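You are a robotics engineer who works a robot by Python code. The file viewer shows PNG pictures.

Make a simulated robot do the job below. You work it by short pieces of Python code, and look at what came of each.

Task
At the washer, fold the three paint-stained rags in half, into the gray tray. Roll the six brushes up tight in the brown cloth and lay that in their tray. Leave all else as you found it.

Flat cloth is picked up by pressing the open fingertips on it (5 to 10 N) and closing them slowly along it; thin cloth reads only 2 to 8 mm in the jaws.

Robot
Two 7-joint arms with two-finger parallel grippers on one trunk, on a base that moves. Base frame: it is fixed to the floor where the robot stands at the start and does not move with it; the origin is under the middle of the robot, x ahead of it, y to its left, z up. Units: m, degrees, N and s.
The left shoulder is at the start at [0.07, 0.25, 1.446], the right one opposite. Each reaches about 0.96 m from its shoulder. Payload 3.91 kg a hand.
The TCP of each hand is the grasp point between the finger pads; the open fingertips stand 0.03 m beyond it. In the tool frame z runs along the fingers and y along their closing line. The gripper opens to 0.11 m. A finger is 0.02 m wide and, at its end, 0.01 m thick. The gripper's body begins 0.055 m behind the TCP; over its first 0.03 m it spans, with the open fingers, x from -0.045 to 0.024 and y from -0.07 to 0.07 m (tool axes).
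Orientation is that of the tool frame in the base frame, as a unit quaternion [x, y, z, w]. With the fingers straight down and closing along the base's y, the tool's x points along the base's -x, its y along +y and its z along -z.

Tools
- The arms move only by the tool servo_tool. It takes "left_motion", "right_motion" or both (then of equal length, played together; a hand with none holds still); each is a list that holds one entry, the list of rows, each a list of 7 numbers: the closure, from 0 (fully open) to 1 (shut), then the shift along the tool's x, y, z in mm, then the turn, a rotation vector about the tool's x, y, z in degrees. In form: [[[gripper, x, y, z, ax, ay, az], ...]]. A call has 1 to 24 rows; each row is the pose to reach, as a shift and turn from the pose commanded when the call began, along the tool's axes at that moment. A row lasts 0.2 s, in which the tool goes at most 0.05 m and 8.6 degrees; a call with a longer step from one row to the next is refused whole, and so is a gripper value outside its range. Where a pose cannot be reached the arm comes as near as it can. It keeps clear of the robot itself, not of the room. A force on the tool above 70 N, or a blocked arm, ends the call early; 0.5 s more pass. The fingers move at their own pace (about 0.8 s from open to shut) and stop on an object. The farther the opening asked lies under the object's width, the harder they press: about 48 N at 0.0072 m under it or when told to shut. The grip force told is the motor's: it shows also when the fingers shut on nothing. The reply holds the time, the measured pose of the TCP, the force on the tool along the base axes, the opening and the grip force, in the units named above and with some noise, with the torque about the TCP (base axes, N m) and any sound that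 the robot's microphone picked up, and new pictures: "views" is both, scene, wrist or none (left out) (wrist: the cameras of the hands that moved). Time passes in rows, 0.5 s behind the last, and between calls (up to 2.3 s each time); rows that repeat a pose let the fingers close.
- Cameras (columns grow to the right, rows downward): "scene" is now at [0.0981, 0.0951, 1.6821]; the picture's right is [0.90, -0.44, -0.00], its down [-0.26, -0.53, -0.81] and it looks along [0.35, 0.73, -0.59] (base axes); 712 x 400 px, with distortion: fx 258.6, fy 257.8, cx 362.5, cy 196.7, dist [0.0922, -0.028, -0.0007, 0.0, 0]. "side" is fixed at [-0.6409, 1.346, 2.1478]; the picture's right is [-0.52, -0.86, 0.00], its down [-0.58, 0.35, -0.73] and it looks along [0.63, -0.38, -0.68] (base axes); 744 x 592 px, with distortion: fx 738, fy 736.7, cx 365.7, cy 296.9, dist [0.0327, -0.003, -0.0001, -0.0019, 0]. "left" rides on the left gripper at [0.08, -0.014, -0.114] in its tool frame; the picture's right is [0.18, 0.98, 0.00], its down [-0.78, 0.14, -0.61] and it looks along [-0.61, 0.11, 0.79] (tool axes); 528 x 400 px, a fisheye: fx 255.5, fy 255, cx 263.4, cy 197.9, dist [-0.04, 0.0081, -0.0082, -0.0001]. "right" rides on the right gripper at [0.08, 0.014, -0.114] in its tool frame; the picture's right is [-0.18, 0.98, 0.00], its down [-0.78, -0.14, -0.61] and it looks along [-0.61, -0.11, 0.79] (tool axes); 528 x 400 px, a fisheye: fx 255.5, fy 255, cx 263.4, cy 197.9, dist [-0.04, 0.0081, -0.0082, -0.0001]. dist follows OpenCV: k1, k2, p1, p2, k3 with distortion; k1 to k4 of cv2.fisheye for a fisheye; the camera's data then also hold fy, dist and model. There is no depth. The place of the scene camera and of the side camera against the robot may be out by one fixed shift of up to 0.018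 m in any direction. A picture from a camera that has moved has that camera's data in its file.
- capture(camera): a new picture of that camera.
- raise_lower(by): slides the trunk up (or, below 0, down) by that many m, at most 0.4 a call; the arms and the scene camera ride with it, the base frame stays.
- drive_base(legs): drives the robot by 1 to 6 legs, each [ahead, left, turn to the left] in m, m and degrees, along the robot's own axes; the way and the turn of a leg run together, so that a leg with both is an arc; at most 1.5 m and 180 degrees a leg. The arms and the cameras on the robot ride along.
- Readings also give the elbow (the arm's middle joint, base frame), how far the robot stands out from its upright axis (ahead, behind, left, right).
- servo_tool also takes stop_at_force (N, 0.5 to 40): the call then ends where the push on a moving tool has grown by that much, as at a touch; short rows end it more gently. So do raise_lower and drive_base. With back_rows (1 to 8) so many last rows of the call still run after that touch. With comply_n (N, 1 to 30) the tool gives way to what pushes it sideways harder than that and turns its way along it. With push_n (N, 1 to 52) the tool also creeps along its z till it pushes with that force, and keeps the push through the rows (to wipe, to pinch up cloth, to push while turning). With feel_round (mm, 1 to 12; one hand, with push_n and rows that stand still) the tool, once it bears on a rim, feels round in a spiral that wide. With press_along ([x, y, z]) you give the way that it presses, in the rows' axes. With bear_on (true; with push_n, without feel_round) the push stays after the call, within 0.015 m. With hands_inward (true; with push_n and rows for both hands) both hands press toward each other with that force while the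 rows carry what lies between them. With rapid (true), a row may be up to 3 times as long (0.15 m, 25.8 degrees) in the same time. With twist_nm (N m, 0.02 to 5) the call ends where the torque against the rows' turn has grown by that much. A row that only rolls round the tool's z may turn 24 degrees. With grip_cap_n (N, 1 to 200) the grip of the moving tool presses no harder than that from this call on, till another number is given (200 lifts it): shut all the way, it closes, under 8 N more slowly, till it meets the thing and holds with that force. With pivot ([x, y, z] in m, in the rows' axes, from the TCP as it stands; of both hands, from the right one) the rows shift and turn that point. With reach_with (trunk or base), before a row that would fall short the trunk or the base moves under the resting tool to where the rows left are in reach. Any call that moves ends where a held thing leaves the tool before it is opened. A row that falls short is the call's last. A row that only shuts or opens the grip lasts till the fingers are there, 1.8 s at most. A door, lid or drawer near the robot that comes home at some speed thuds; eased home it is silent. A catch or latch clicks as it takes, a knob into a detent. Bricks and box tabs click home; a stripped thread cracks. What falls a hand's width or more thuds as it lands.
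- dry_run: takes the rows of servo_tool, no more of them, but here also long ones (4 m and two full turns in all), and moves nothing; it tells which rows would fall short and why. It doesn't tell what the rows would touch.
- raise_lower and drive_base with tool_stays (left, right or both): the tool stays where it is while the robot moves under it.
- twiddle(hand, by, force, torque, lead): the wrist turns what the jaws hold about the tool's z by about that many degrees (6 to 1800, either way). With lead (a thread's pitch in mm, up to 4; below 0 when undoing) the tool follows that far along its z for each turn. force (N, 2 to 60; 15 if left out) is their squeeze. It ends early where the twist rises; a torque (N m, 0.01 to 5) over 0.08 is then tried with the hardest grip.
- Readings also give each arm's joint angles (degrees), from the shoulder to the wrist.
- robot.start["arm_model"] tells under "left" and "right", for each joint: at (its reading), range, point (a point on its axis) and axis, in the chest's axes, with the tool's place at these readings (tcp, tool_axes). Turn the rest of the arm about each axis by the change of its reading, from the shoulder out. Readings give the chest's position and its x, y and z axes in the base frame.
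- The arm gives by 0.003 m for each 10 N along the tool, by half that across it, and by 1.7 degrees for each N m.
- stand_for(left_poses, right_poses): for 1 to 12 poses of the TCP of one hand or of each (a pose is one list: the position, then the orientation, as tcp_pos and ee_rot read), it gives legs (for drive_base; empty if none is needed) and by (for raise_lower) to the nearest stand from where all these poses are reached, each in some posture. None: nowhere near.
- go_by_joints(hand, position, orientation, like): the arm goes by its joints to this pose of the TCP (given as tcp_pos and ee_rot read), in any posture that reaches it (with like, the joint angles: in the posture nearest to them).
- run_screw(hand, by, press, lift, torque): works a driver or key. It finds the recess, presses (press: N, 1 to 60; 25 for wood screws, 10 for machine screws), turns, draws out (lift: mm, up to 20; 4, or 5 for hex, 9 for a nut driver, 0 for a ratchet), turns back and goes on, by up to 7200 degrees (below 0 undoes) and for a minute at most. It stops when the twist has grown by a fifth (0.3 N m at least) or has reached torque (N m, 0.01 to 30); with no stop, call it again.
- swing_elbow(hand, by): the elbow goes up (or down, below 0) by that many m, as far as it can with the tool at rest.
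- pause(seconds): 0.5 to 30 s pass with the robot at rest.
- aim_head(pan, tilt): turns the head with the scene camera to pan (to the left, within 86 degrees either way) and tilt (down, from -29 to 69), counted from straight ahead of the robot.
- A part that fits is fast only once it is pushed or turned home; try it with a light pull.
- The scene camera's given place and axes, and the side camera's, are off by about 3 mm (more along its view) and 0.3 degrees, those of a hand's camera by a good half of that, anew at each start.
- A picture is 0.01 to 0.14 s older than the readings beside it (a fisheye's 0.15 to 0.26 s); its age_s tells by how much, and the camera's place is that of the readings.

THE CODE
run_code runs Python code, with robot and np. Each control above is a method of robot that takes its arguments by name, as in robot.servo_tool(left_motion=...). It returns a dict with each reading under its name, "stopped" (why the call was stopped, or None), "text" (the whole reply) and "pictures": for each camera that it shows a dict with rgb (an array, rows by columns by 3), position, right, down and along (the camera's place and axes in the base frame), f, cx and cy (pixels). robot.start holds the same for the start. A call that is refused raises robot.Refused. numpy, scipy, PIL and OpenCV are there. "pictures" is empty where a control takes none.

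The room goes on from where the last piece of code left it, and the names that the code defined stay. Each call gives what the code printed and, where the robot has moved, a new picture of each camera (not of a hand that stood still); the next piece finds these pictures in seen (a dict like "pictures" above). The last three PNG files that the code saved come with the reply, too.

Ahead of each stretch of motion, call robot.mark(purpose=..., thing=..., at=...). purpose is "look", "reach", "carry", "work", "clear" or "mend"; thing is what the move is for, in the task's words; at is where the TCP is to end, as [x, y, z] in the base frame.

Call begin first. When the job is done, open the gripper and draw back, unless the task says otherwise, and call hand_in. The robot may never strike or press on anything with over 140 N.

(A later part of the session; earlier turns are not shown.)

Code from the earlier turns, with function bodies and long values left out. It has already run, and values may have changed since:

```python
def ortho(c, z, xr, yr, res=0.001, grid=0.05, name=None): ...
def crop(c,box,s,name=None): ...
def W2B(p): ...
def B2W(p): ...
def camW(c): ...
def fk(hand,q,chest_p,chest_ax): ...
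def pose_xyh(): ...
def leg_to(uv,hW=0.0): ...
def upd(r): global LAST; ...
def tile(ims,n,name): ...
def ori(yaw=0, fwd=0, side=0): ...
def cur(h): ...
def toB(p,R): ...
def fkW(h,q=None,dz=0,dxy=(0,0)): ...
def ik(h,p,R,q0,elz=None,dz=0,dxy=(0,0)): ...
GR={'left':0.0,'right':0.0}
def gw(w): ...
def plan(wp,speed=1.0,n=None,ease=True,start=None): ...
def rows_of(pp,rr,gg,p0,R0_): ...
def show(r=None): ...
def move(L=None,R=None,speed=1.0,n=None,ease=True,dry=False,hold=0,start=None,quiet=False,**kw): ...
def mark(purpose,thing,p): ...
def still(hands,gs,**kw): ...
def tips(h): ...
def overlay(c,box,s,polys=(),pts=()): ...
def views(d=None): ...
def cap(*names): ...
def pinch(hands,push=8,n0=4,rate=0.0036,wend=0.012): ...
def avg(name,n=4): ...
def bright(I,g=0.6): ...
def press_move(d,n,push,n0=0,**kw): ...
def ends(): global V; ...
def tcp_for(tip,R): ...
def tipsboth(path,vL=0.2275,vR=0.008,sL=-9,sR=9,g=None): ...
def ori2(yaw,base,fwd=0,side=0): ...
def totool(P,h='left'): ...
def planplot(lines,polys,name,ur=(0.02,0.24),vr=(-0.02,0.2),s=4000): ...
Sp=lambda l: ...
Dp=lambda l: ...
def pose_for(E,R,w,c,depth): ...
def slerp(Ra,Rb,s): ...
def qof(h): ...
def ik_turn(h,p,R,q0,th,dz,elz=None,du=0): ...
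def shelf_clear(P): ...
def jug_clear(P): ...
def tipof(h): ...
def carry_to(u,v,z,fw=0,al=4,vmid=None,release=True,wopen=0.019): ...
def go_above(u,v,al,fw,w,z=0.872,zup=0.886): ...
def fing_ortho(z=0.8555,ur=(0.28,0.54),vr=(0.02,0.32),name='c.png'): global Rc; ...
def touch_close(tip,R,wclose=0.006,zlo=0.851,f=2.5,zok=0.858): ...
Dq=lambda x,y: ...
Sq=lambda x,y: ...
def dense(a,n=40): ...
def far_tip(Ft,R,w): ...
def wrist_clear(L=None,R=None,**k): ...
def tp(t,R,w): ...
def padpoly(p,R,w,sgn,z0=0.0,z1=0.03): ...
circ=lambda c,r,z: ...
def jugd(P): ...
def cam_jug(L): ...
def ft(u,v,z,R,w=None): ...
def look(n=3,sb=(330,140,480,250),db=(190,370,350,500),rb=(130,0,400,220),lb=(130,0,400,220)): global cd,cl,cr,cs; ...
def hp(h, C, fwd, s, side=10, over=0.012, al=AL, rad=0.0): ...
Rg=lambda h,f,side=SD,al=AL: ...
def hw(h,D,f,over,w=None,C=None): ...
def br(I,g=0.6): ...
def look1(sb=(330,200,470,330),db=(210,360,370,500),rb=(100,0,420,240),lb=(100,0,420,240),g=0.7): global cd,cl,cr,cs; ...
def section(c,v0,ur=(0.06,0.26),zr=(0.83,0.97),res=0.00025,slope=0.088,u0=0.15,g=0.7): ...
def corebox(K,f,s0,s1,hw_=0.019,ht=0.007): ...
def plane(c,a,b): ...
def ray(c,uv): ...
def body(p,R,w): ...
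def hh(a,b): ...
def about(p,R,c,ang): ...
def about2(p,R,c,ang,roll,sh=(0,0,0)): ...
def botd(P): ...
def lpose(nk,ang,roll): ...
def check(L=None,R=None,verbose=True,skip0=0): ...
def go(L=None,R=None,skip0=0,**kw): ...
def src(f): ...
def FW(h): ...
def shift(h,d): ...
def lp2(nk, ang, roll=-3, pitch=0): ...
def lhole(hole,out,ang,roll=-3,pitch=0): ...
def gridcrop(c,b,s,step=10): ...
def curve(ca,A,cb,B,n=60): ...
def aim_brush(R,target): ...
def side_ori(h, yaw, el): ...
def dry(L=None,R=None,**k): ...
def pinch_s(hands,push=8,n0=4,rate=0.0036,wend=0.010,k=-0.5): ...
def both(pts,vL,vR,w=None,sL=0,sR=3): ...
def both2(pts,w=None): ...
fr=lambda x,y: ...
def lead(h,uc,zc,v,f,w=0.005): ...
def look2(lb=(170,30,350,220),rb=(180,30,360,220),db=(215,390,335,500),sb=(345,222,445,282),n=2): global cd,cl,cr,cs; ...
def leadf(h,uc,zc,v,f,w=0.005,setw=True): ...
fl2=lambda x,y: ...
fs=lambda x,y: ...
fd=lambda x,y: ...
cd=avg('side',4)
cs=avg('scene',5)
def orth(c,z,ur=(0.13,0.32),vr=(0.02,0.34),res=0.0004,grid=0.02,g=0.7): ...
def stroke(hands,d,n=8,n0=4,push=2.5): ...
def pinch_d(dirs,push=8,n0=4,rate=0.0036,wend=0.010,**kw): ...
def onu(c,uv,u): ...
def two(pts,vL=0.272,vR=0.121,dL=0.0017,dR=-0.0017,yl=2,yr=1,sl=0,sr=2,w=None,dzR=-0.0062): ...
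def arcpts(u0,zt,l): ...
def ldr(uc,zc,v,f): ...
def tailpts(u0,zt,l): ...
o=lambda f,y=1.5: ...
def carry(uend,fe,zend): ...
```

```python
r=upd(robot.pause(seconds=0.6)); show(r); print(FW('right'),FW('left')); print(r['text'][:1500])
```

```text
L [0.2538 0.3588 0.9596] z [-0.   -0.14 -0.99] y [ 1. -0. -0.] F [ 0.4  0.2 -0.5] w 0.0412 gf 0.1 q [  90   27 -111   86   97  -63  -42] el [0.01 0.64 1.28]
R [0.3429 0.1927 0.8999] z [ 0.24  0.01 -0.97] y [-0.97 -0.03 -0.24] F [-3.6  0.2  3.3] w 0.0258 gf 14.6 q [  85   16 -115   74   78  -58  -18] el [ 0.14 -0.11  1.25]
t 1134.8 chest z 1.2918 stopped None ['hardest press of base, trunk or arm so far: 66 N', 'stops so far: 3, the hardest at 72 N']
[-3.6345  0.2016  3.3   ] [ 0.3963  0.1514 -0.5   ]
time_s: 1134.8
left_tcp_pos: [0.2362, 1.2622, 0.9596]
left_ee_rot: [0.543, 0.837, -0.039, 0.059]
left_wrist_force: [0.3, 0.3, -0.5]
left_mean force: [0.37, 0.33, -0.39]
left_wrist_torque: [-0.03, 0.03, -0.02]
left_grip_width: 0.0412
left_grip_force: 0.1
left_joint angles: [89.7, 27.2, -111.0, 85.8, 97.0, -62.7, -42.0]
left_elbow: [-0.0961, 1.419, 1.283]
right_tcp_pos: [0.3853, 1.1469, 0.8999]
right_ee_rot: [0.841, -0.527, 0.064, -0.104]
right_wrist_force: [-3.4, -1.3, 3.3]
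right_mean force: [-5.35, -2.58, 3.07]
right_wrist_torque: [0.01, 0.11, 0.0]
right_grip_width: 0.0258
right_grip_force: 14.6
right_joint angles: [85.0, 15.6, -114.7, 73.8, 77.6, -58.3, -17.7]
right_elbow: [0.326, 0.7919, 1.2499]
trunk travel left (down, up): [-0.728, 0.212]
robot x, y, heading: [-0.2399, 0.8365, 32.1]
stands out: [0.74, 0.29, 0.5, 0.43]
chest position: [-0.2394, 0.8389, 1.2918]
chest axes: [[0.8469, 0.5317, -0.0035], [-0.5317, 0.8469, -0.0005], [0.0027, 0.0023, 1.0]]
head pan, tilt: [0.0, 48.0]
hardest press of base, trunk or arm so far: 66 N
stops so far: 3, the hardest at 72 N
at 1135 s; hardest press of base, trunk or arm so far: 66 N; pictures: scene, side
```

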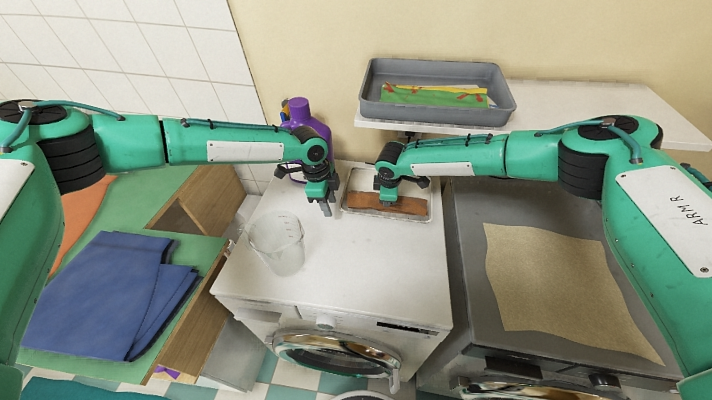

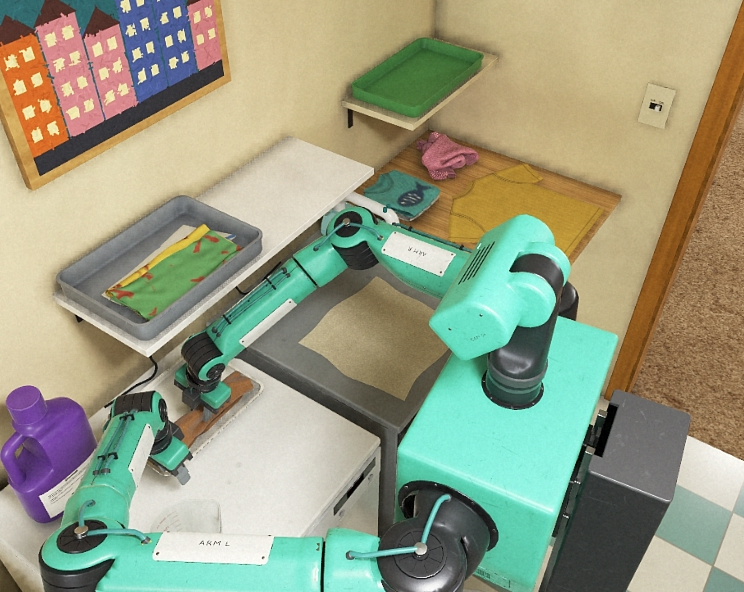

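```python
Rr=ori2(1.5,90,14,0)
t=tipof('right'); print(t)
GR['right']=gw(0.026)
mark('clear','brown cloth roll',(0.335,0.193,0.96))
r=go(R=[ft(t[0]-0.001,t[1],t[2]+0.004,Rr,0.038)],n=6,stop_at_force=12)
look2((170,30,350,220),(130,30,400,260),(145,345,285,475),(335,180,440,230),2)
```

```text
[0.3501 0.193  0.8708]
{'right': {'shelf': 0.068, 'jug': 0.188, 'bottle': 0.154, 'armjug': 0.254}} hands 0.088 OK
L [0.2547 0.3587 0.9593] z [-0.   -0.14 -0.99] y [ 1. -0. -0.] F [ 0.3  0.2 -0.6] w 0.0412 gf 0.0 q [  90   27 -111   86   97  -63  -42] el [0.01 0.64 1.28]
R [0.3444 0.1918 0.9018] z [ 0.24  0.01 -0.97] y [-0.97 -0.02 -0.24] F [-0.  -0.5 -0.6] w 0.0365 gf 0.1 q [  85   16 -114   74   77  -58  -17] el [ 0.14 -0.11  1.25]
t 1137.4 chest z 1.2919 stopped None ["right joints allow a turn about the tool's z of: [240.0, -150.0]", 'hardest press of base, trunk or arm so far: 66 N', 'stops so far: 3, the hardest at 72 N']
at 1137 s; hardest press of base, trunk or arm so far: 66 N; pictures: scene, right, side, a.png
```

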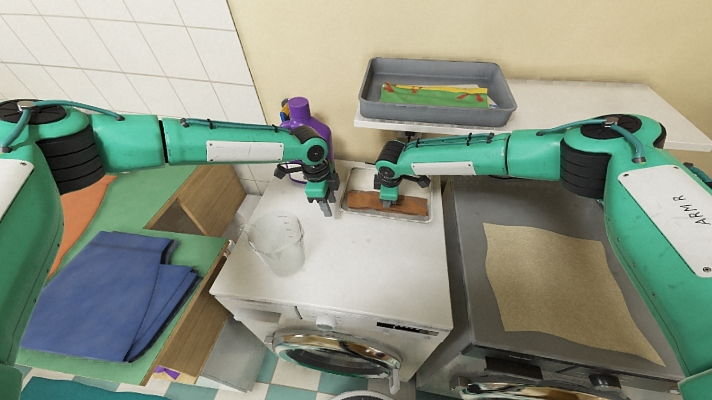

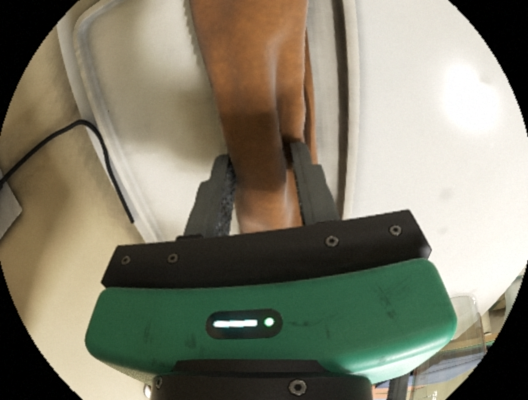

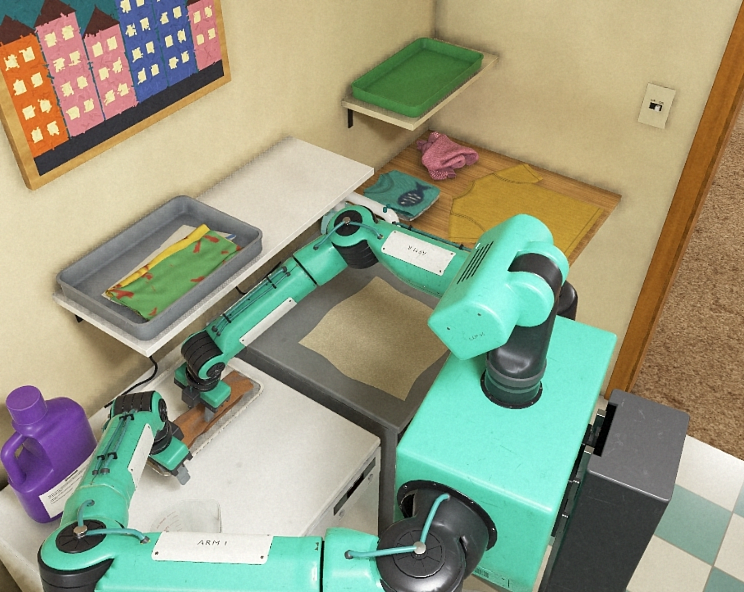

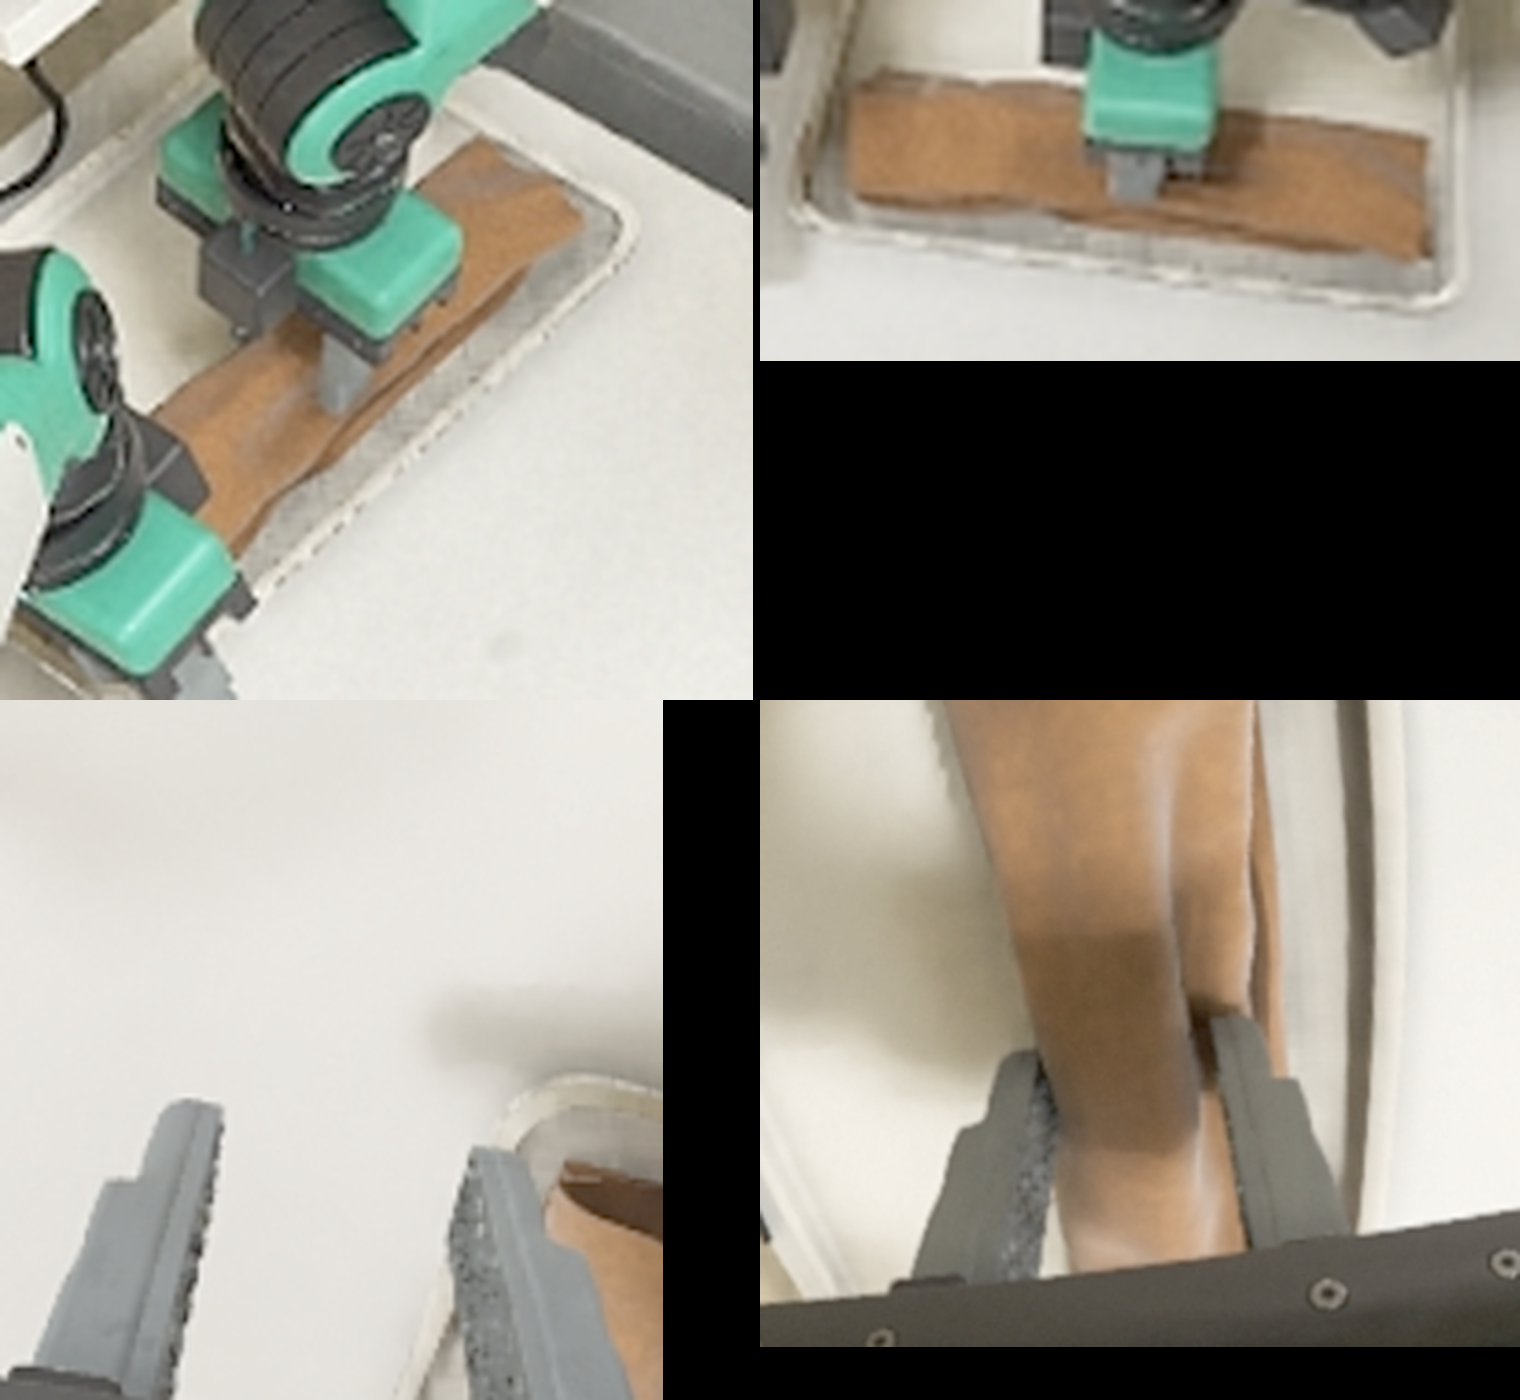

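```python
t=tipof('right'); print(t)
mark('clear','brown cloth roll',(0.24,0.17,0.97))
r=go(R=[ft(t[0]-0.002,t[1],t[2]+0.012,Rr,0.046),ft(t[0]-0.010,t[1],t[2]+0.042,Rr,0.052),ft(0.25,0.17,0.95,Rr,0.06)],speed=0.6,grip_cap_n=200)
look2((170,30,400,260),(60,0,400,300),(145,345,285,475),(335,160,440,230),3)
```

```text
[0.3517 0.1921 0.8727]
{'right': {'shelf': 0.053, 'jug': 0.173, 'bottle': 0.156, 'armjug': 0.259}} hands 0.085 NOT OK
Traceback (most recent call last):
  File "code402", line 3, in <module>
    r=go(R=[ft(t[0]-0.002,t[1],t[2]+0.012,Rr,0.046),ft(t[0]-0.010,t[1],t[2]+0.042,Rr,0.052),ft(0.25,0.17,0.95,Rr,0.06)],speed=0.6,grip_cap_n=200)
  File "code192", line 22, in go
    if not check(L,R,skip0=skip0): raise RuntimeError('clearance')
                                   ^^^^^^^^^^^^^^^^^^^^^^^^^^^^^^^
RuntimeError: clearance
at 1137 s; hardest press of base, trunk or arm so far: 66 N; pictures: none, as the robot has not moved
```

```python
mark('clear','brown cloth roll',(0.27,0.15,0.95))
r=go(R=[ft(t[0]-0.002,t[1],t[2]+0.012,Rr,0.046),ft(t[0]-0.010,t[1]-0.002,t[2]+0.042,Rr,0.052),ft(0.27,0.15,0.95,Rr,0.06)],speed=0.6,grip_cap_n=200)
look2((170,30,400,260),(60,0,400,300),(145,345,285,475),(335,160,440,230),3)
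```

```text
{'right': {'shelf': 0.053, 'jug': 0.188, 'bottle': 0.156, 'armjug': 0.259}} hands 0.085 NOT OK
Traceback (most recent call last):
  File "code403", line 2, in <module>
    r=go(R=[ft(t[0]-0.002,t[1],t[2]+0.012,Rr,0.046),ft(t[0]-0.010,t[1]-0.002,t[2]+0.042,Rr,0.052),ft(0.27,0.15,0.95,Rr,0.06)],speed=0.6,grip_cap_n=200)
  File "code192", line 22, in go
    if not check(L,R,skip0=skip0): raise RuntimeError('clearance')
                                   ^^^^^^^^^^^^^^^^^^^^^^^^^^^^^^^
RuntimeError: clearance
at 1137 s; hardest press of base, trunk or arm so far: 66 N; pictures: none, as the robot has not moved
```

```python
R2=ori2(1.5,90,18,0); R3=ori2(1.5,90,24,0); R4=ori2(1.5,90,20,0)
wp=[ft(t[0]-0.002,t[1],t[2]+0.012,R2,0.046),ft(t[0]-0.012,t[1]-0.002,t[2]+0.040,R3,0.052),ft(0.27,0.16,0.94,R4,0.06)]
if check(R=wp):
    mark('clear','brown cloth roll',(0.27,0.16,0.94))
    r=go(R=wp,speed=0.6,grip_cap_n=200)
    look2((170,30,400,260),(60,0,400,300),(145,345,285,475),(335,160,440,230),3)
```

```text
{'right': {'shelf': 0.074, 'jug': 0.177, 'bottle': 0.158, 'armjug': 0.248}} hands 0.084 OK
{'right': {'shelf': 0.074, 'jug': 0.177, 'bottle': 0.158, 'armjug': 0.248}} hands 0.084 OK
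L [0.2548 0.3586 0.9591] z [-0.   -0.14 -0.99] y [ 1. -0. -0.] F [ 0.6  0.3 -0.5] w 0.0412 gf 0.0 q [  90   27 -111   86   97  -62  -42] el [0.01 0.64 1.28]
R [0.2592 0.1598 0.9685] z [ 0.34  0.01 -0.94] y [-0.94 -0.03 -0.34] F [ 0.7 -0.6 -0.3] w 0.0606 gf 0.0 q [  94   25 -117  101   66  -64    2] el [ 0.13 -0.17  1.31]
t 1139.4 chest z 1.2942 stopped None ["right joints allow a turn about the tool's z of: [240.0, -180.0]", 'hardest press of base, trunk or arm so far: 66 N', 'stops so far: 3, the hardest at 72 N']
at 1139 s; hardest press of base, trunk or arm so far: 66 N; pictures: scene, right, side, a.png
```

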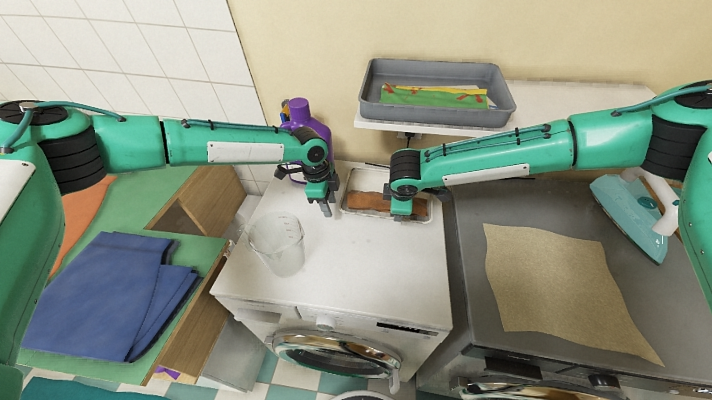

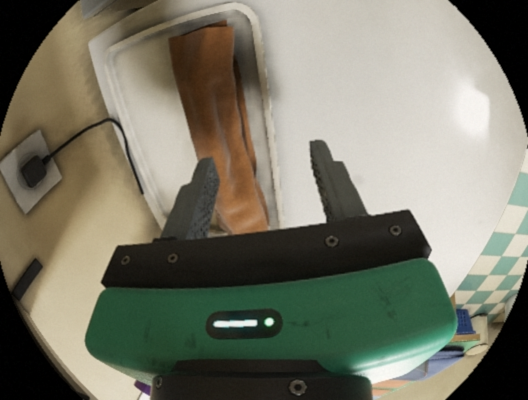

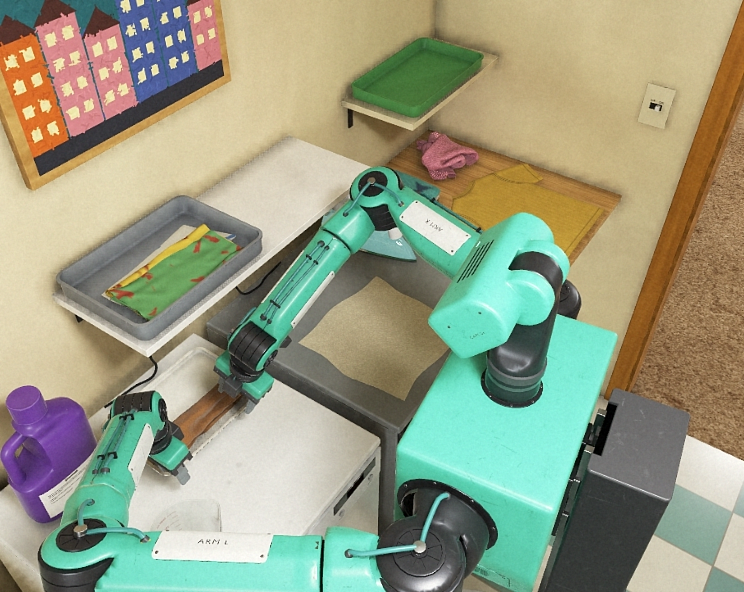

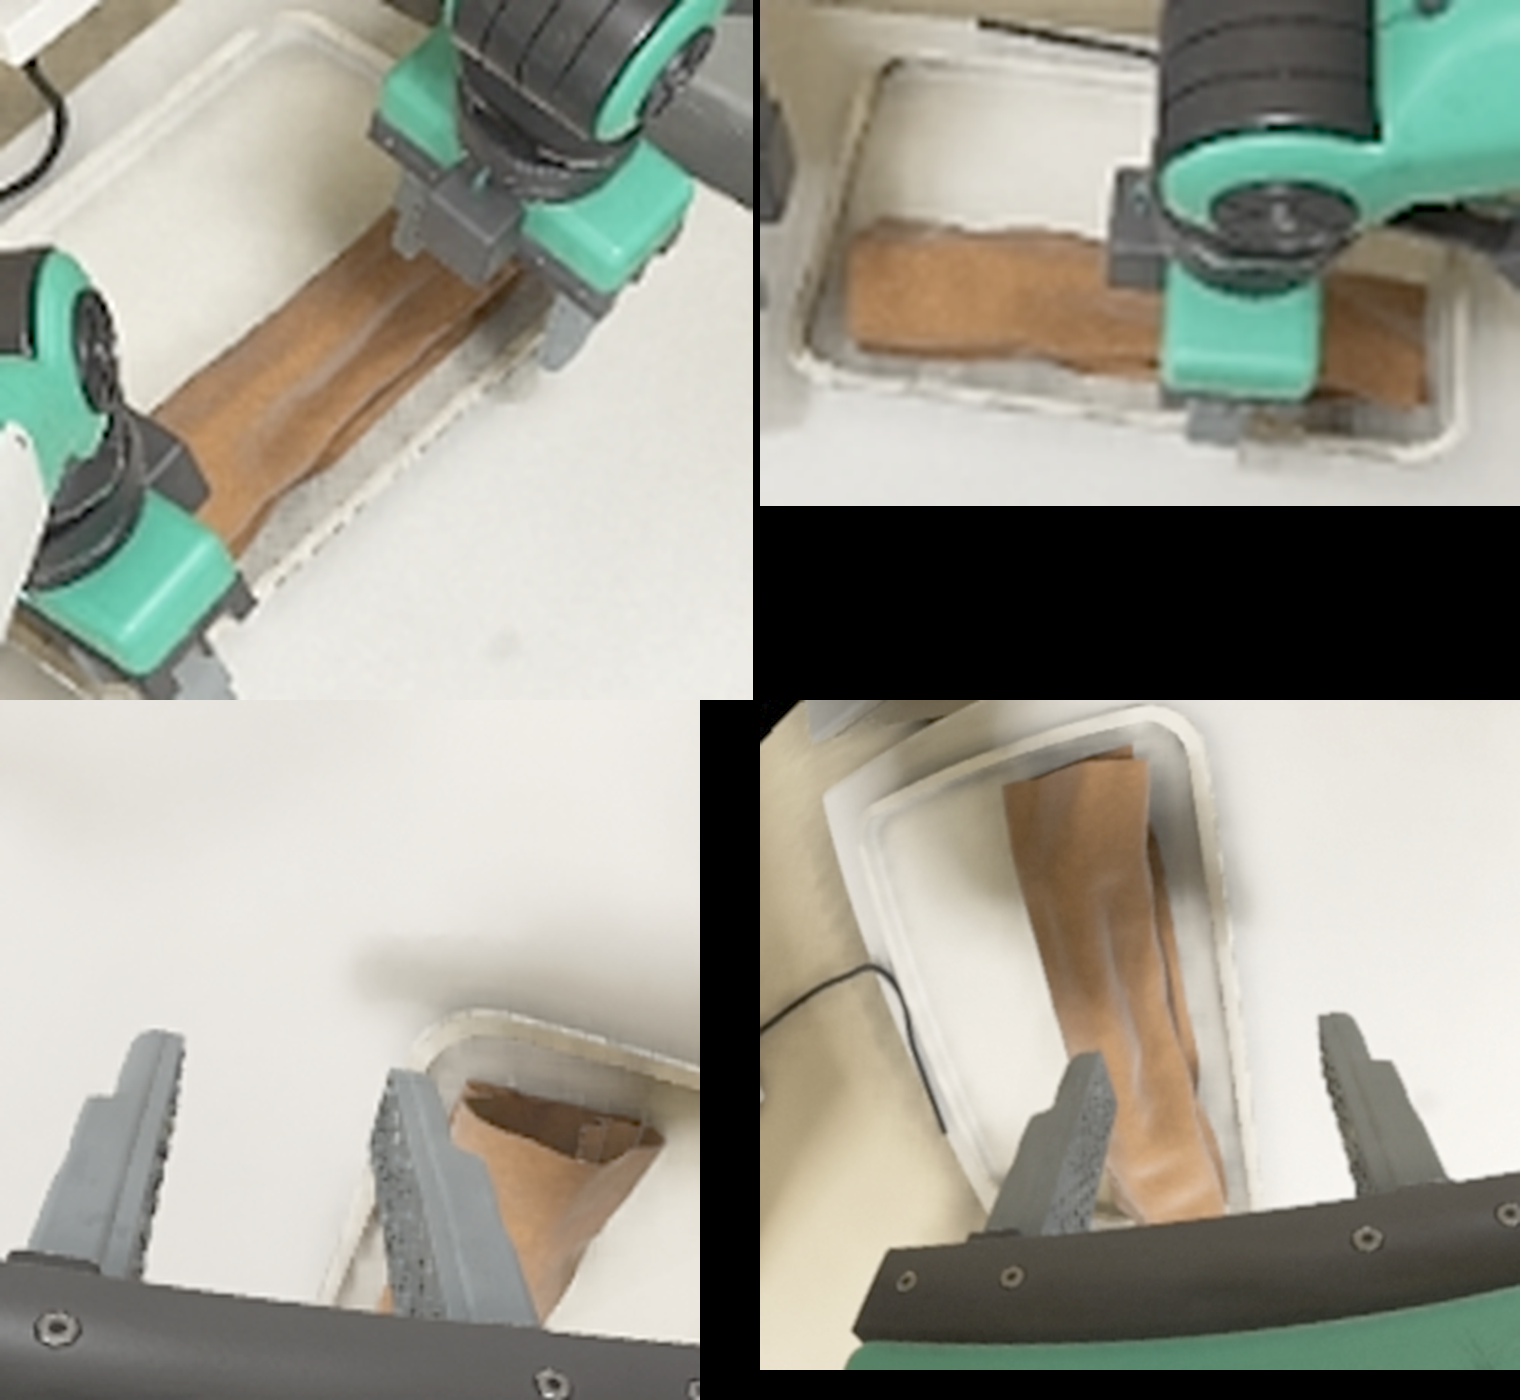

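```python
cl=avg('left',6); cr=avg('right',6)
tile([br(crop(cl,(300,130,410,230),9),0.5), br(crop(cr,(150,10,290,240),4.2),0.6)],2,'a.png')
```

```text
at 1139 s; hardest press of base, trunk or arm so far: 66 N; pictures: a.png
```

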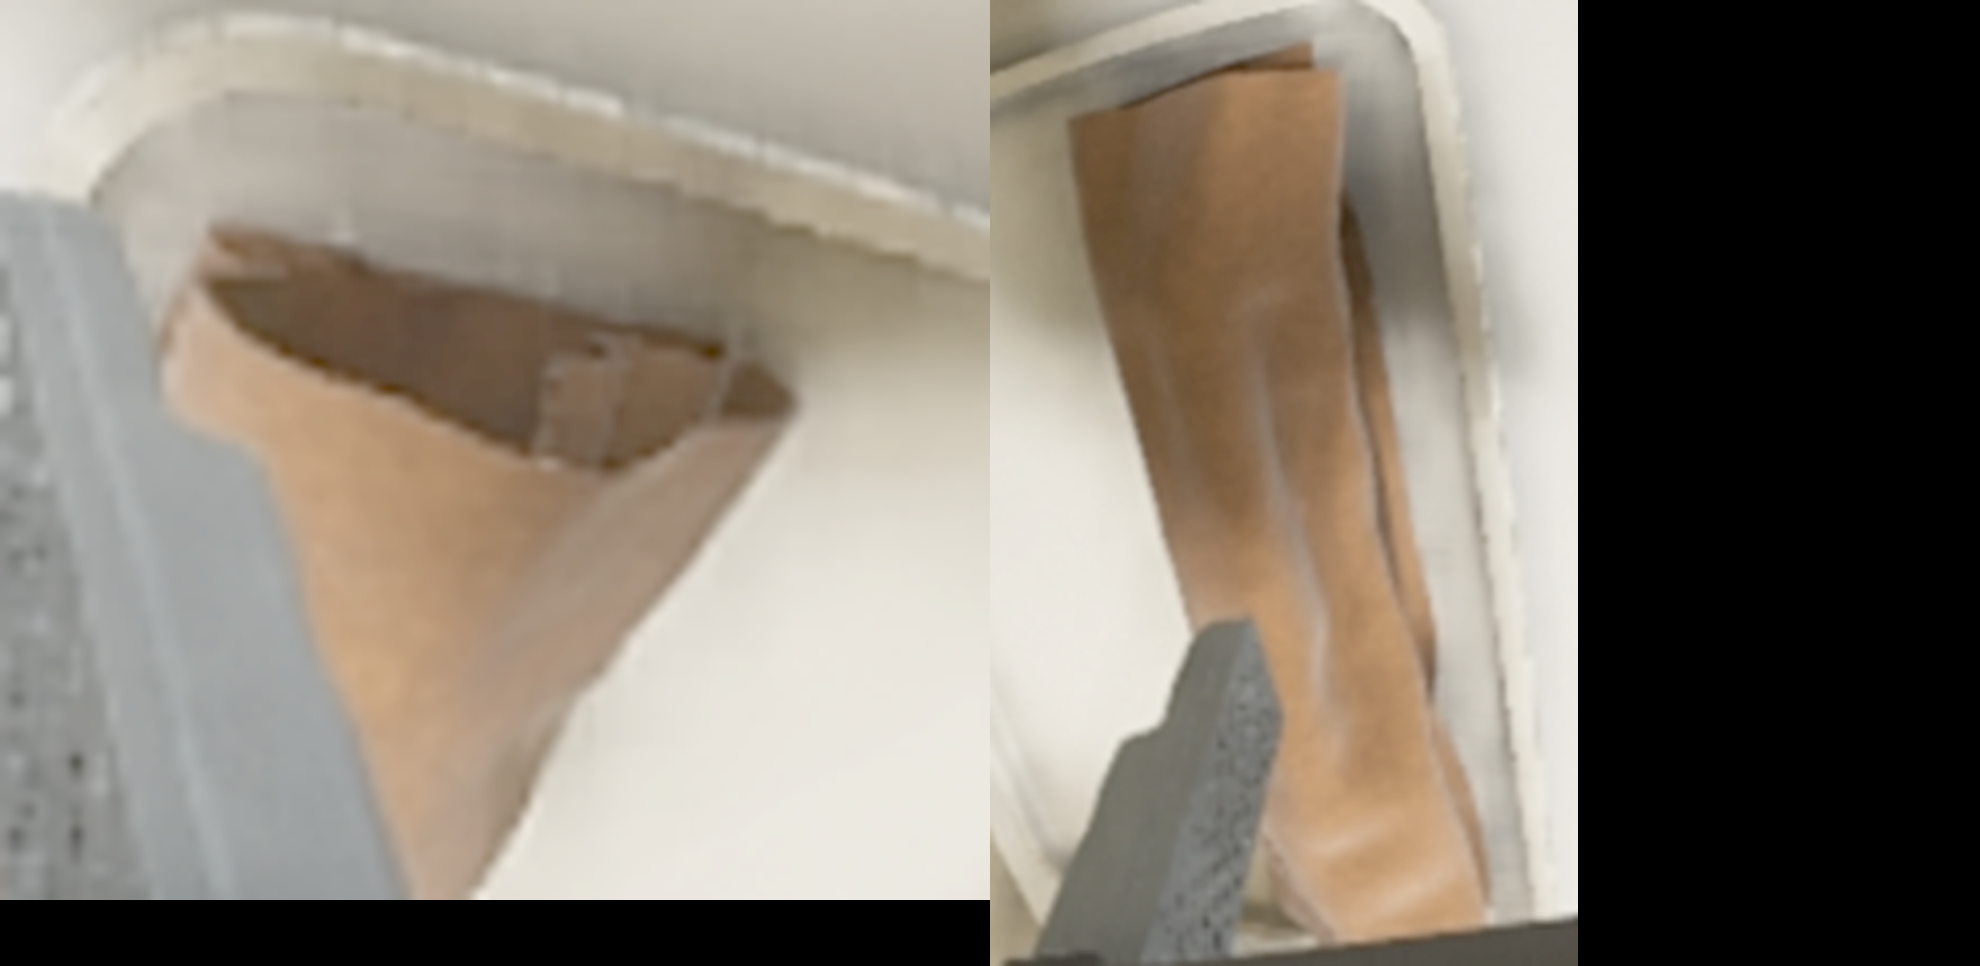

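```python
a=orth(cr,0.868,(0.28,0.44),(0.03,0.36),0.0004,0.02,0.6)
b=orth(cl,0.872,(0.28,0.44),(0.20,0.36),0.0004,0.02,0.6)
c=orth(cd,0.872,(0.28,0.44),(0.03,0.36),0.0004,0.02,0.6)
d=orth(cs,0.872,(0.28,0.44),(0.03,0.36),0.0004,0.02,0.6)
tile([a,b,c,d],2,'a.png')
```

```text
at 1139 s; hardest press of base, trunk or arm so far: 66 N; pictures: a.png
```

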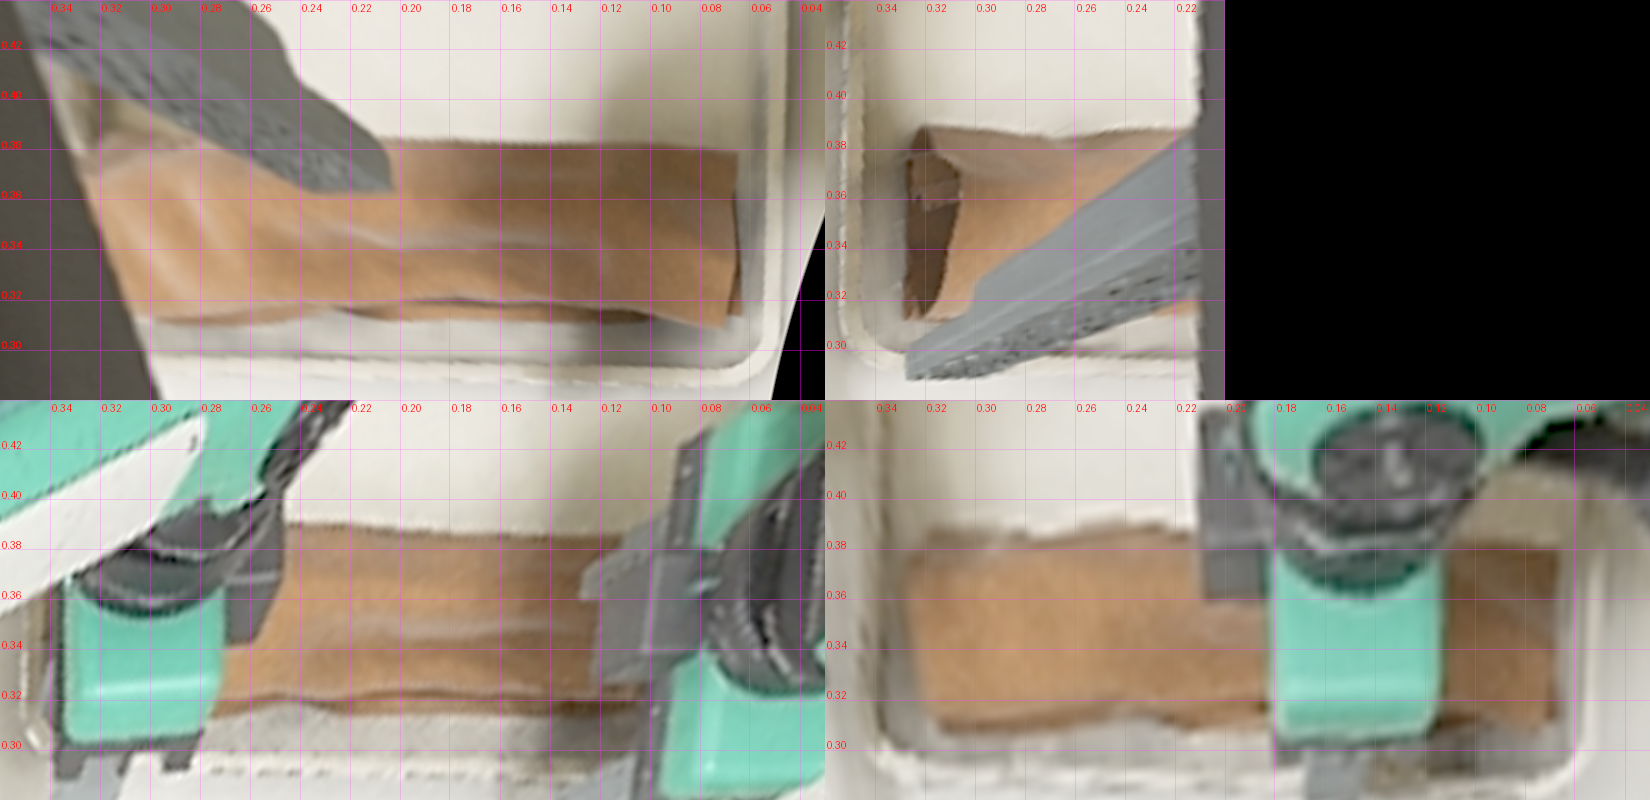

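```python
Lw=[ft(0.245,0.345,1.00,ori2(0,-90,6,-6),0.07),ft(0.20,0.34,1.07,ori2(0,-90,12,0),0.10),ft(0.12,0.35,1.10,ori2(0,-90,15,0),0.11)]
Rw=[ft(0.23,0.14,0.98,ori2(1.5,90,20,0),0.08),ft(0.17,0.11,1.03,ori2(1.5,90,18,0),0.10),ft(0.10,0.08,1.07,ori2(1.5,90,15,0),0.11)]
print(check(Lw,Rw)); r=move(L=Lw,R=Rw,dry=True)
```

```text
{'left': {'shelf': 0.096, 'jug': 0.041, 'bottle': 0.079, 'armjug': 0.187}, 'right': {'shelf': 0.12, 'jug': 0.187, 'bottle': 0.228, 'armjug': 0.281}} hands 0.116 OK
True
8 rows: every row is in reach
at 1139 s; hardest press of base, trunk or arm so far: 66 N; pictures: scene, side
```

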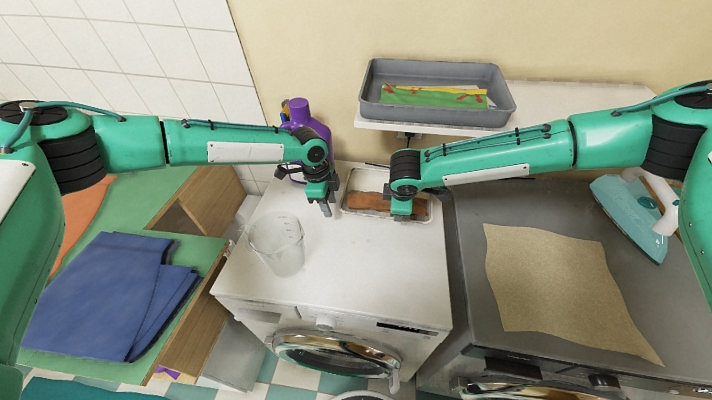

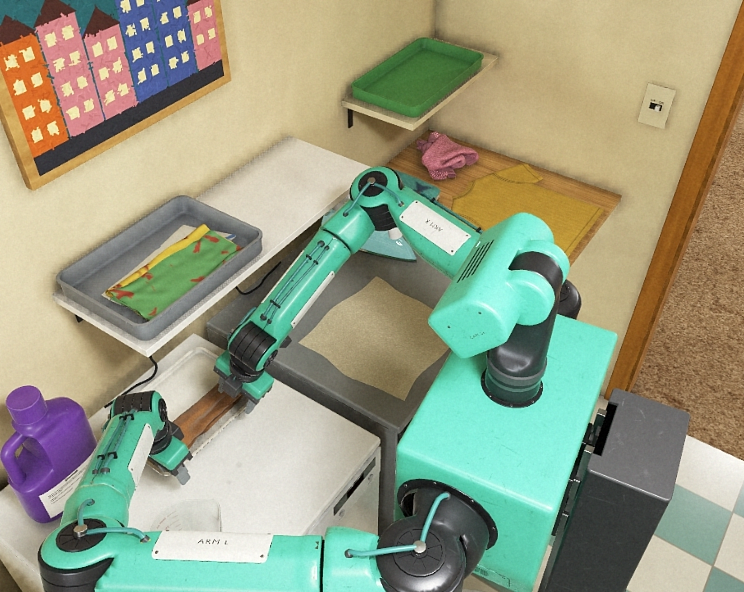

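```python
mark('clear','brown cloth roll',(0.10,0.08,1.07))
r=go(L=Lw,R=Rw,speed=0.7,stop_at_force=None) if False else go(L=Lw,R=Rw,speed=0.7)
cd=avg('side',4); cs=avg('scene',4); cl=avg('left',3); cr=avg('right',3)
tile([br(crop(cd,(130,330,290,480),5),0.7), br(crop(cs,(330,155,445,235),8),0.7), br(crop(cd,(45,185,275,345),3.6),0.9), br(crop(cs,(350,50,525,135),5.2),0.9)],2,'a.png')
```

```text
{'left': {'shelf': 0.096, 'jug': 0.041, 'bottle': 0.079, 'armjug': 0.187}, 'right': {'shelf': 0.12, 'jug': 0.187, 'bottle': 0.228, 'armjug': 0.281}} hands 0.116 OK
L [0.1117 0.3492 1.1283] z [ 0.26  0.   -0.96] y [0.96 0.   0.26] F [ 0.4  0.8 -0.6] w 0.109 gf 0.0 q [ 112   37 -111  126   84  -71   -9] el [-0.05  0.69  1.41]
R [0.0918 0.08   1.099 ] z [ 0.26  0.01 -0.96] y [-0.96 -0.02 -0.26] F [ 0.7 -0.1 -0.3] w 0.1096 gf 0.1 q [ 109   41 -112  136   78  -76   13] el [ 0.08 -0.28  1.39]
t 1141.9 chest z 1.2922 stopped None ["left joints allow a turn about the tool's z of: [160.0, -180.0]", "right joints allow a turn about the tool's z of: [160.0, -180.0]", 'hardest press of base, trunk or arm so far: 66 N', 'stops so far: 3, the hardest at 72 N']
at 1142 s; hardest press of base, trunk or arm so far: 66 N; pictures: scene, right, left, side, a.png
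```

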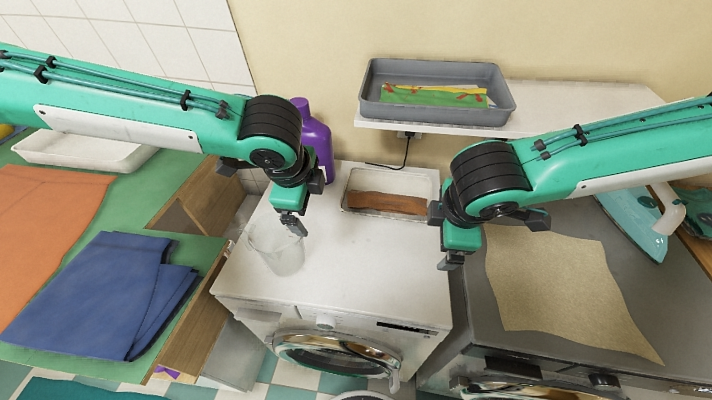

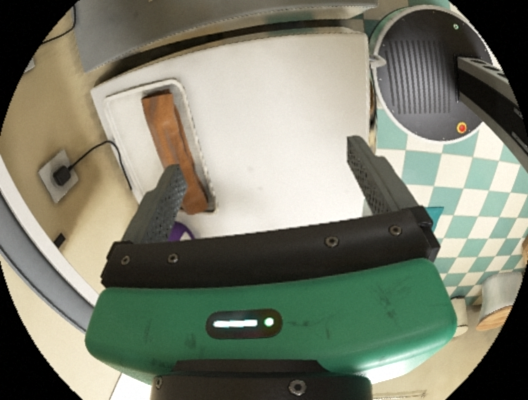

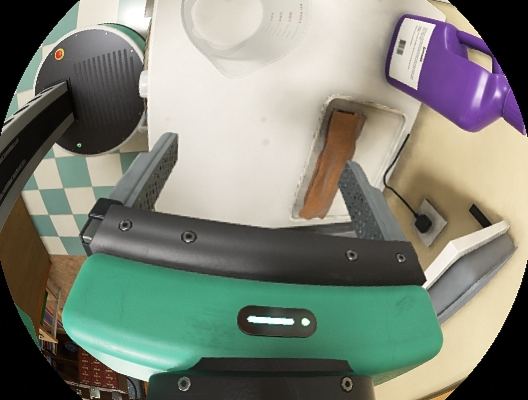

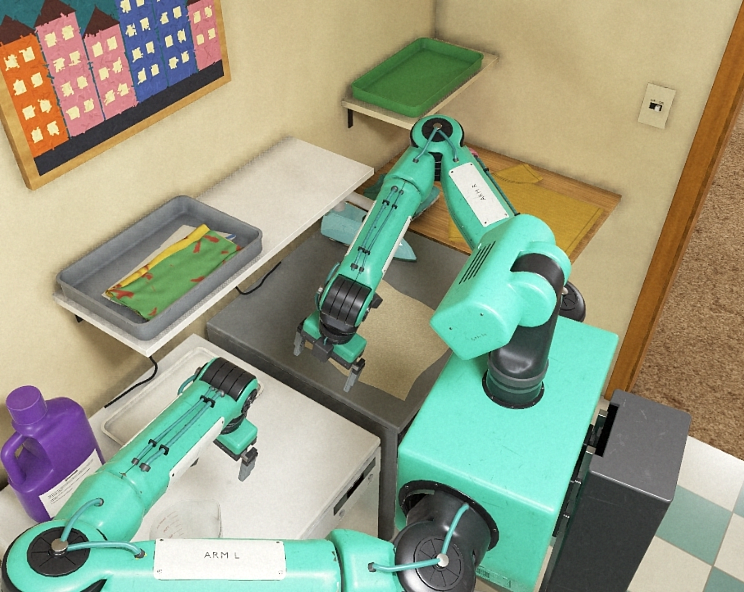

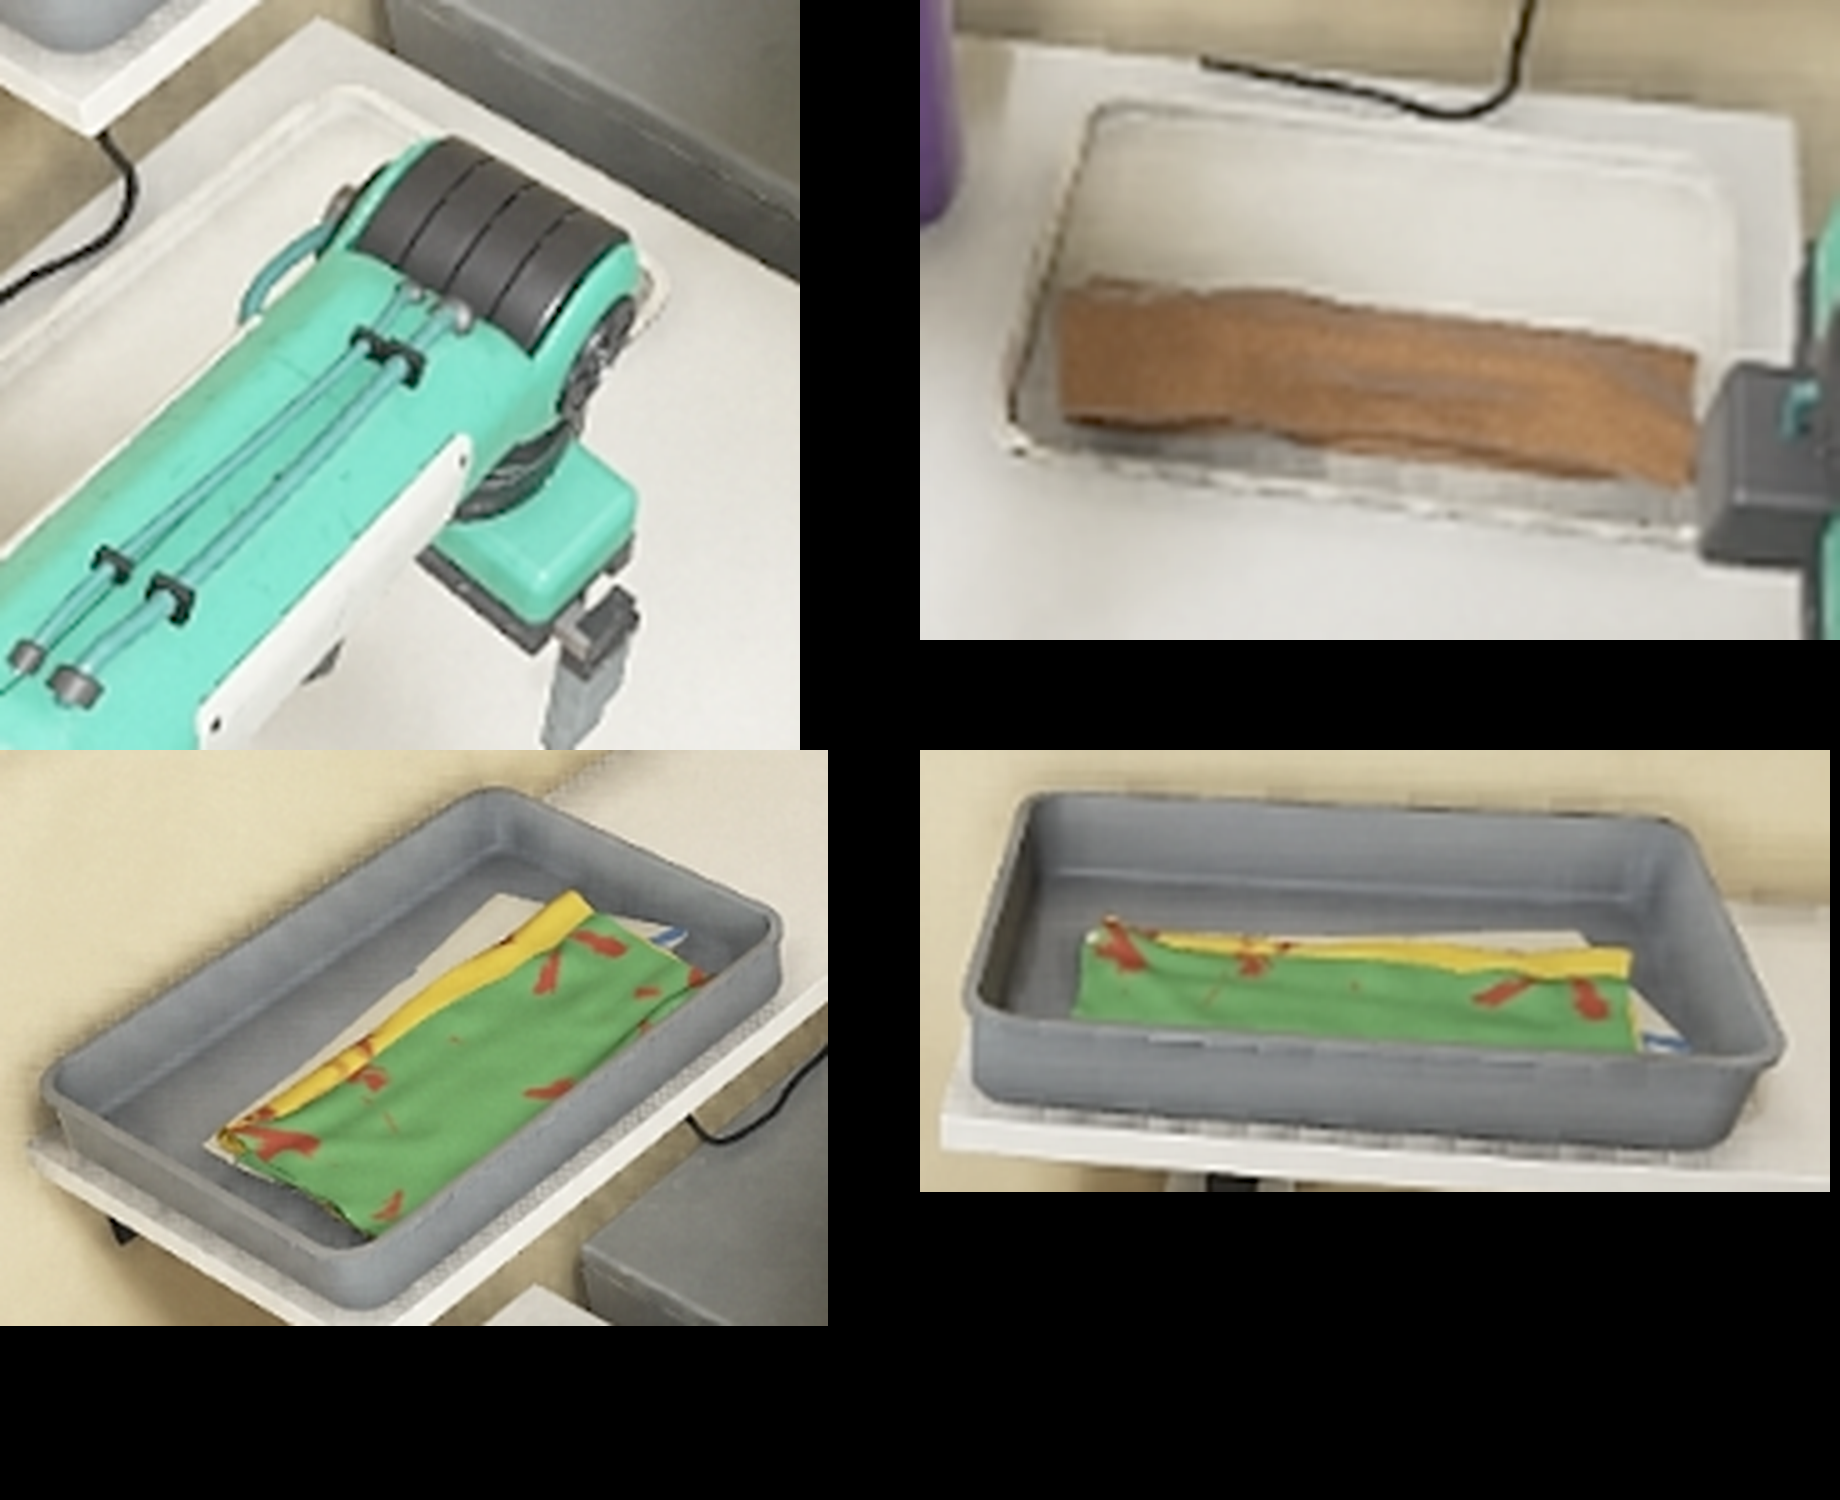

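```python
from PIL import Image
s0=robot.start['pictures']['side']['rgb']; s1=np.asarray(cd['rgb']) if isinstance(cd,dict) else np.asarray(cd)
s0=np.asarray(s0).astype(np.uint8); s1=s1.astype(np.uint8)
Image.fromarray(np.hstack([s0,s1])).resize((1934,770),Image.LANCZOS).save('a.png')
tile([br(crop(cl,(270,80,400,240),5.5),0.6), br(crop(cr,(110,65,240,225),5.5),0.6)],2,'b.png')
```

```text
at 1142 s; hardest press of base, trunk or arm so far: 66 N; pictures: a.png, b.png
```

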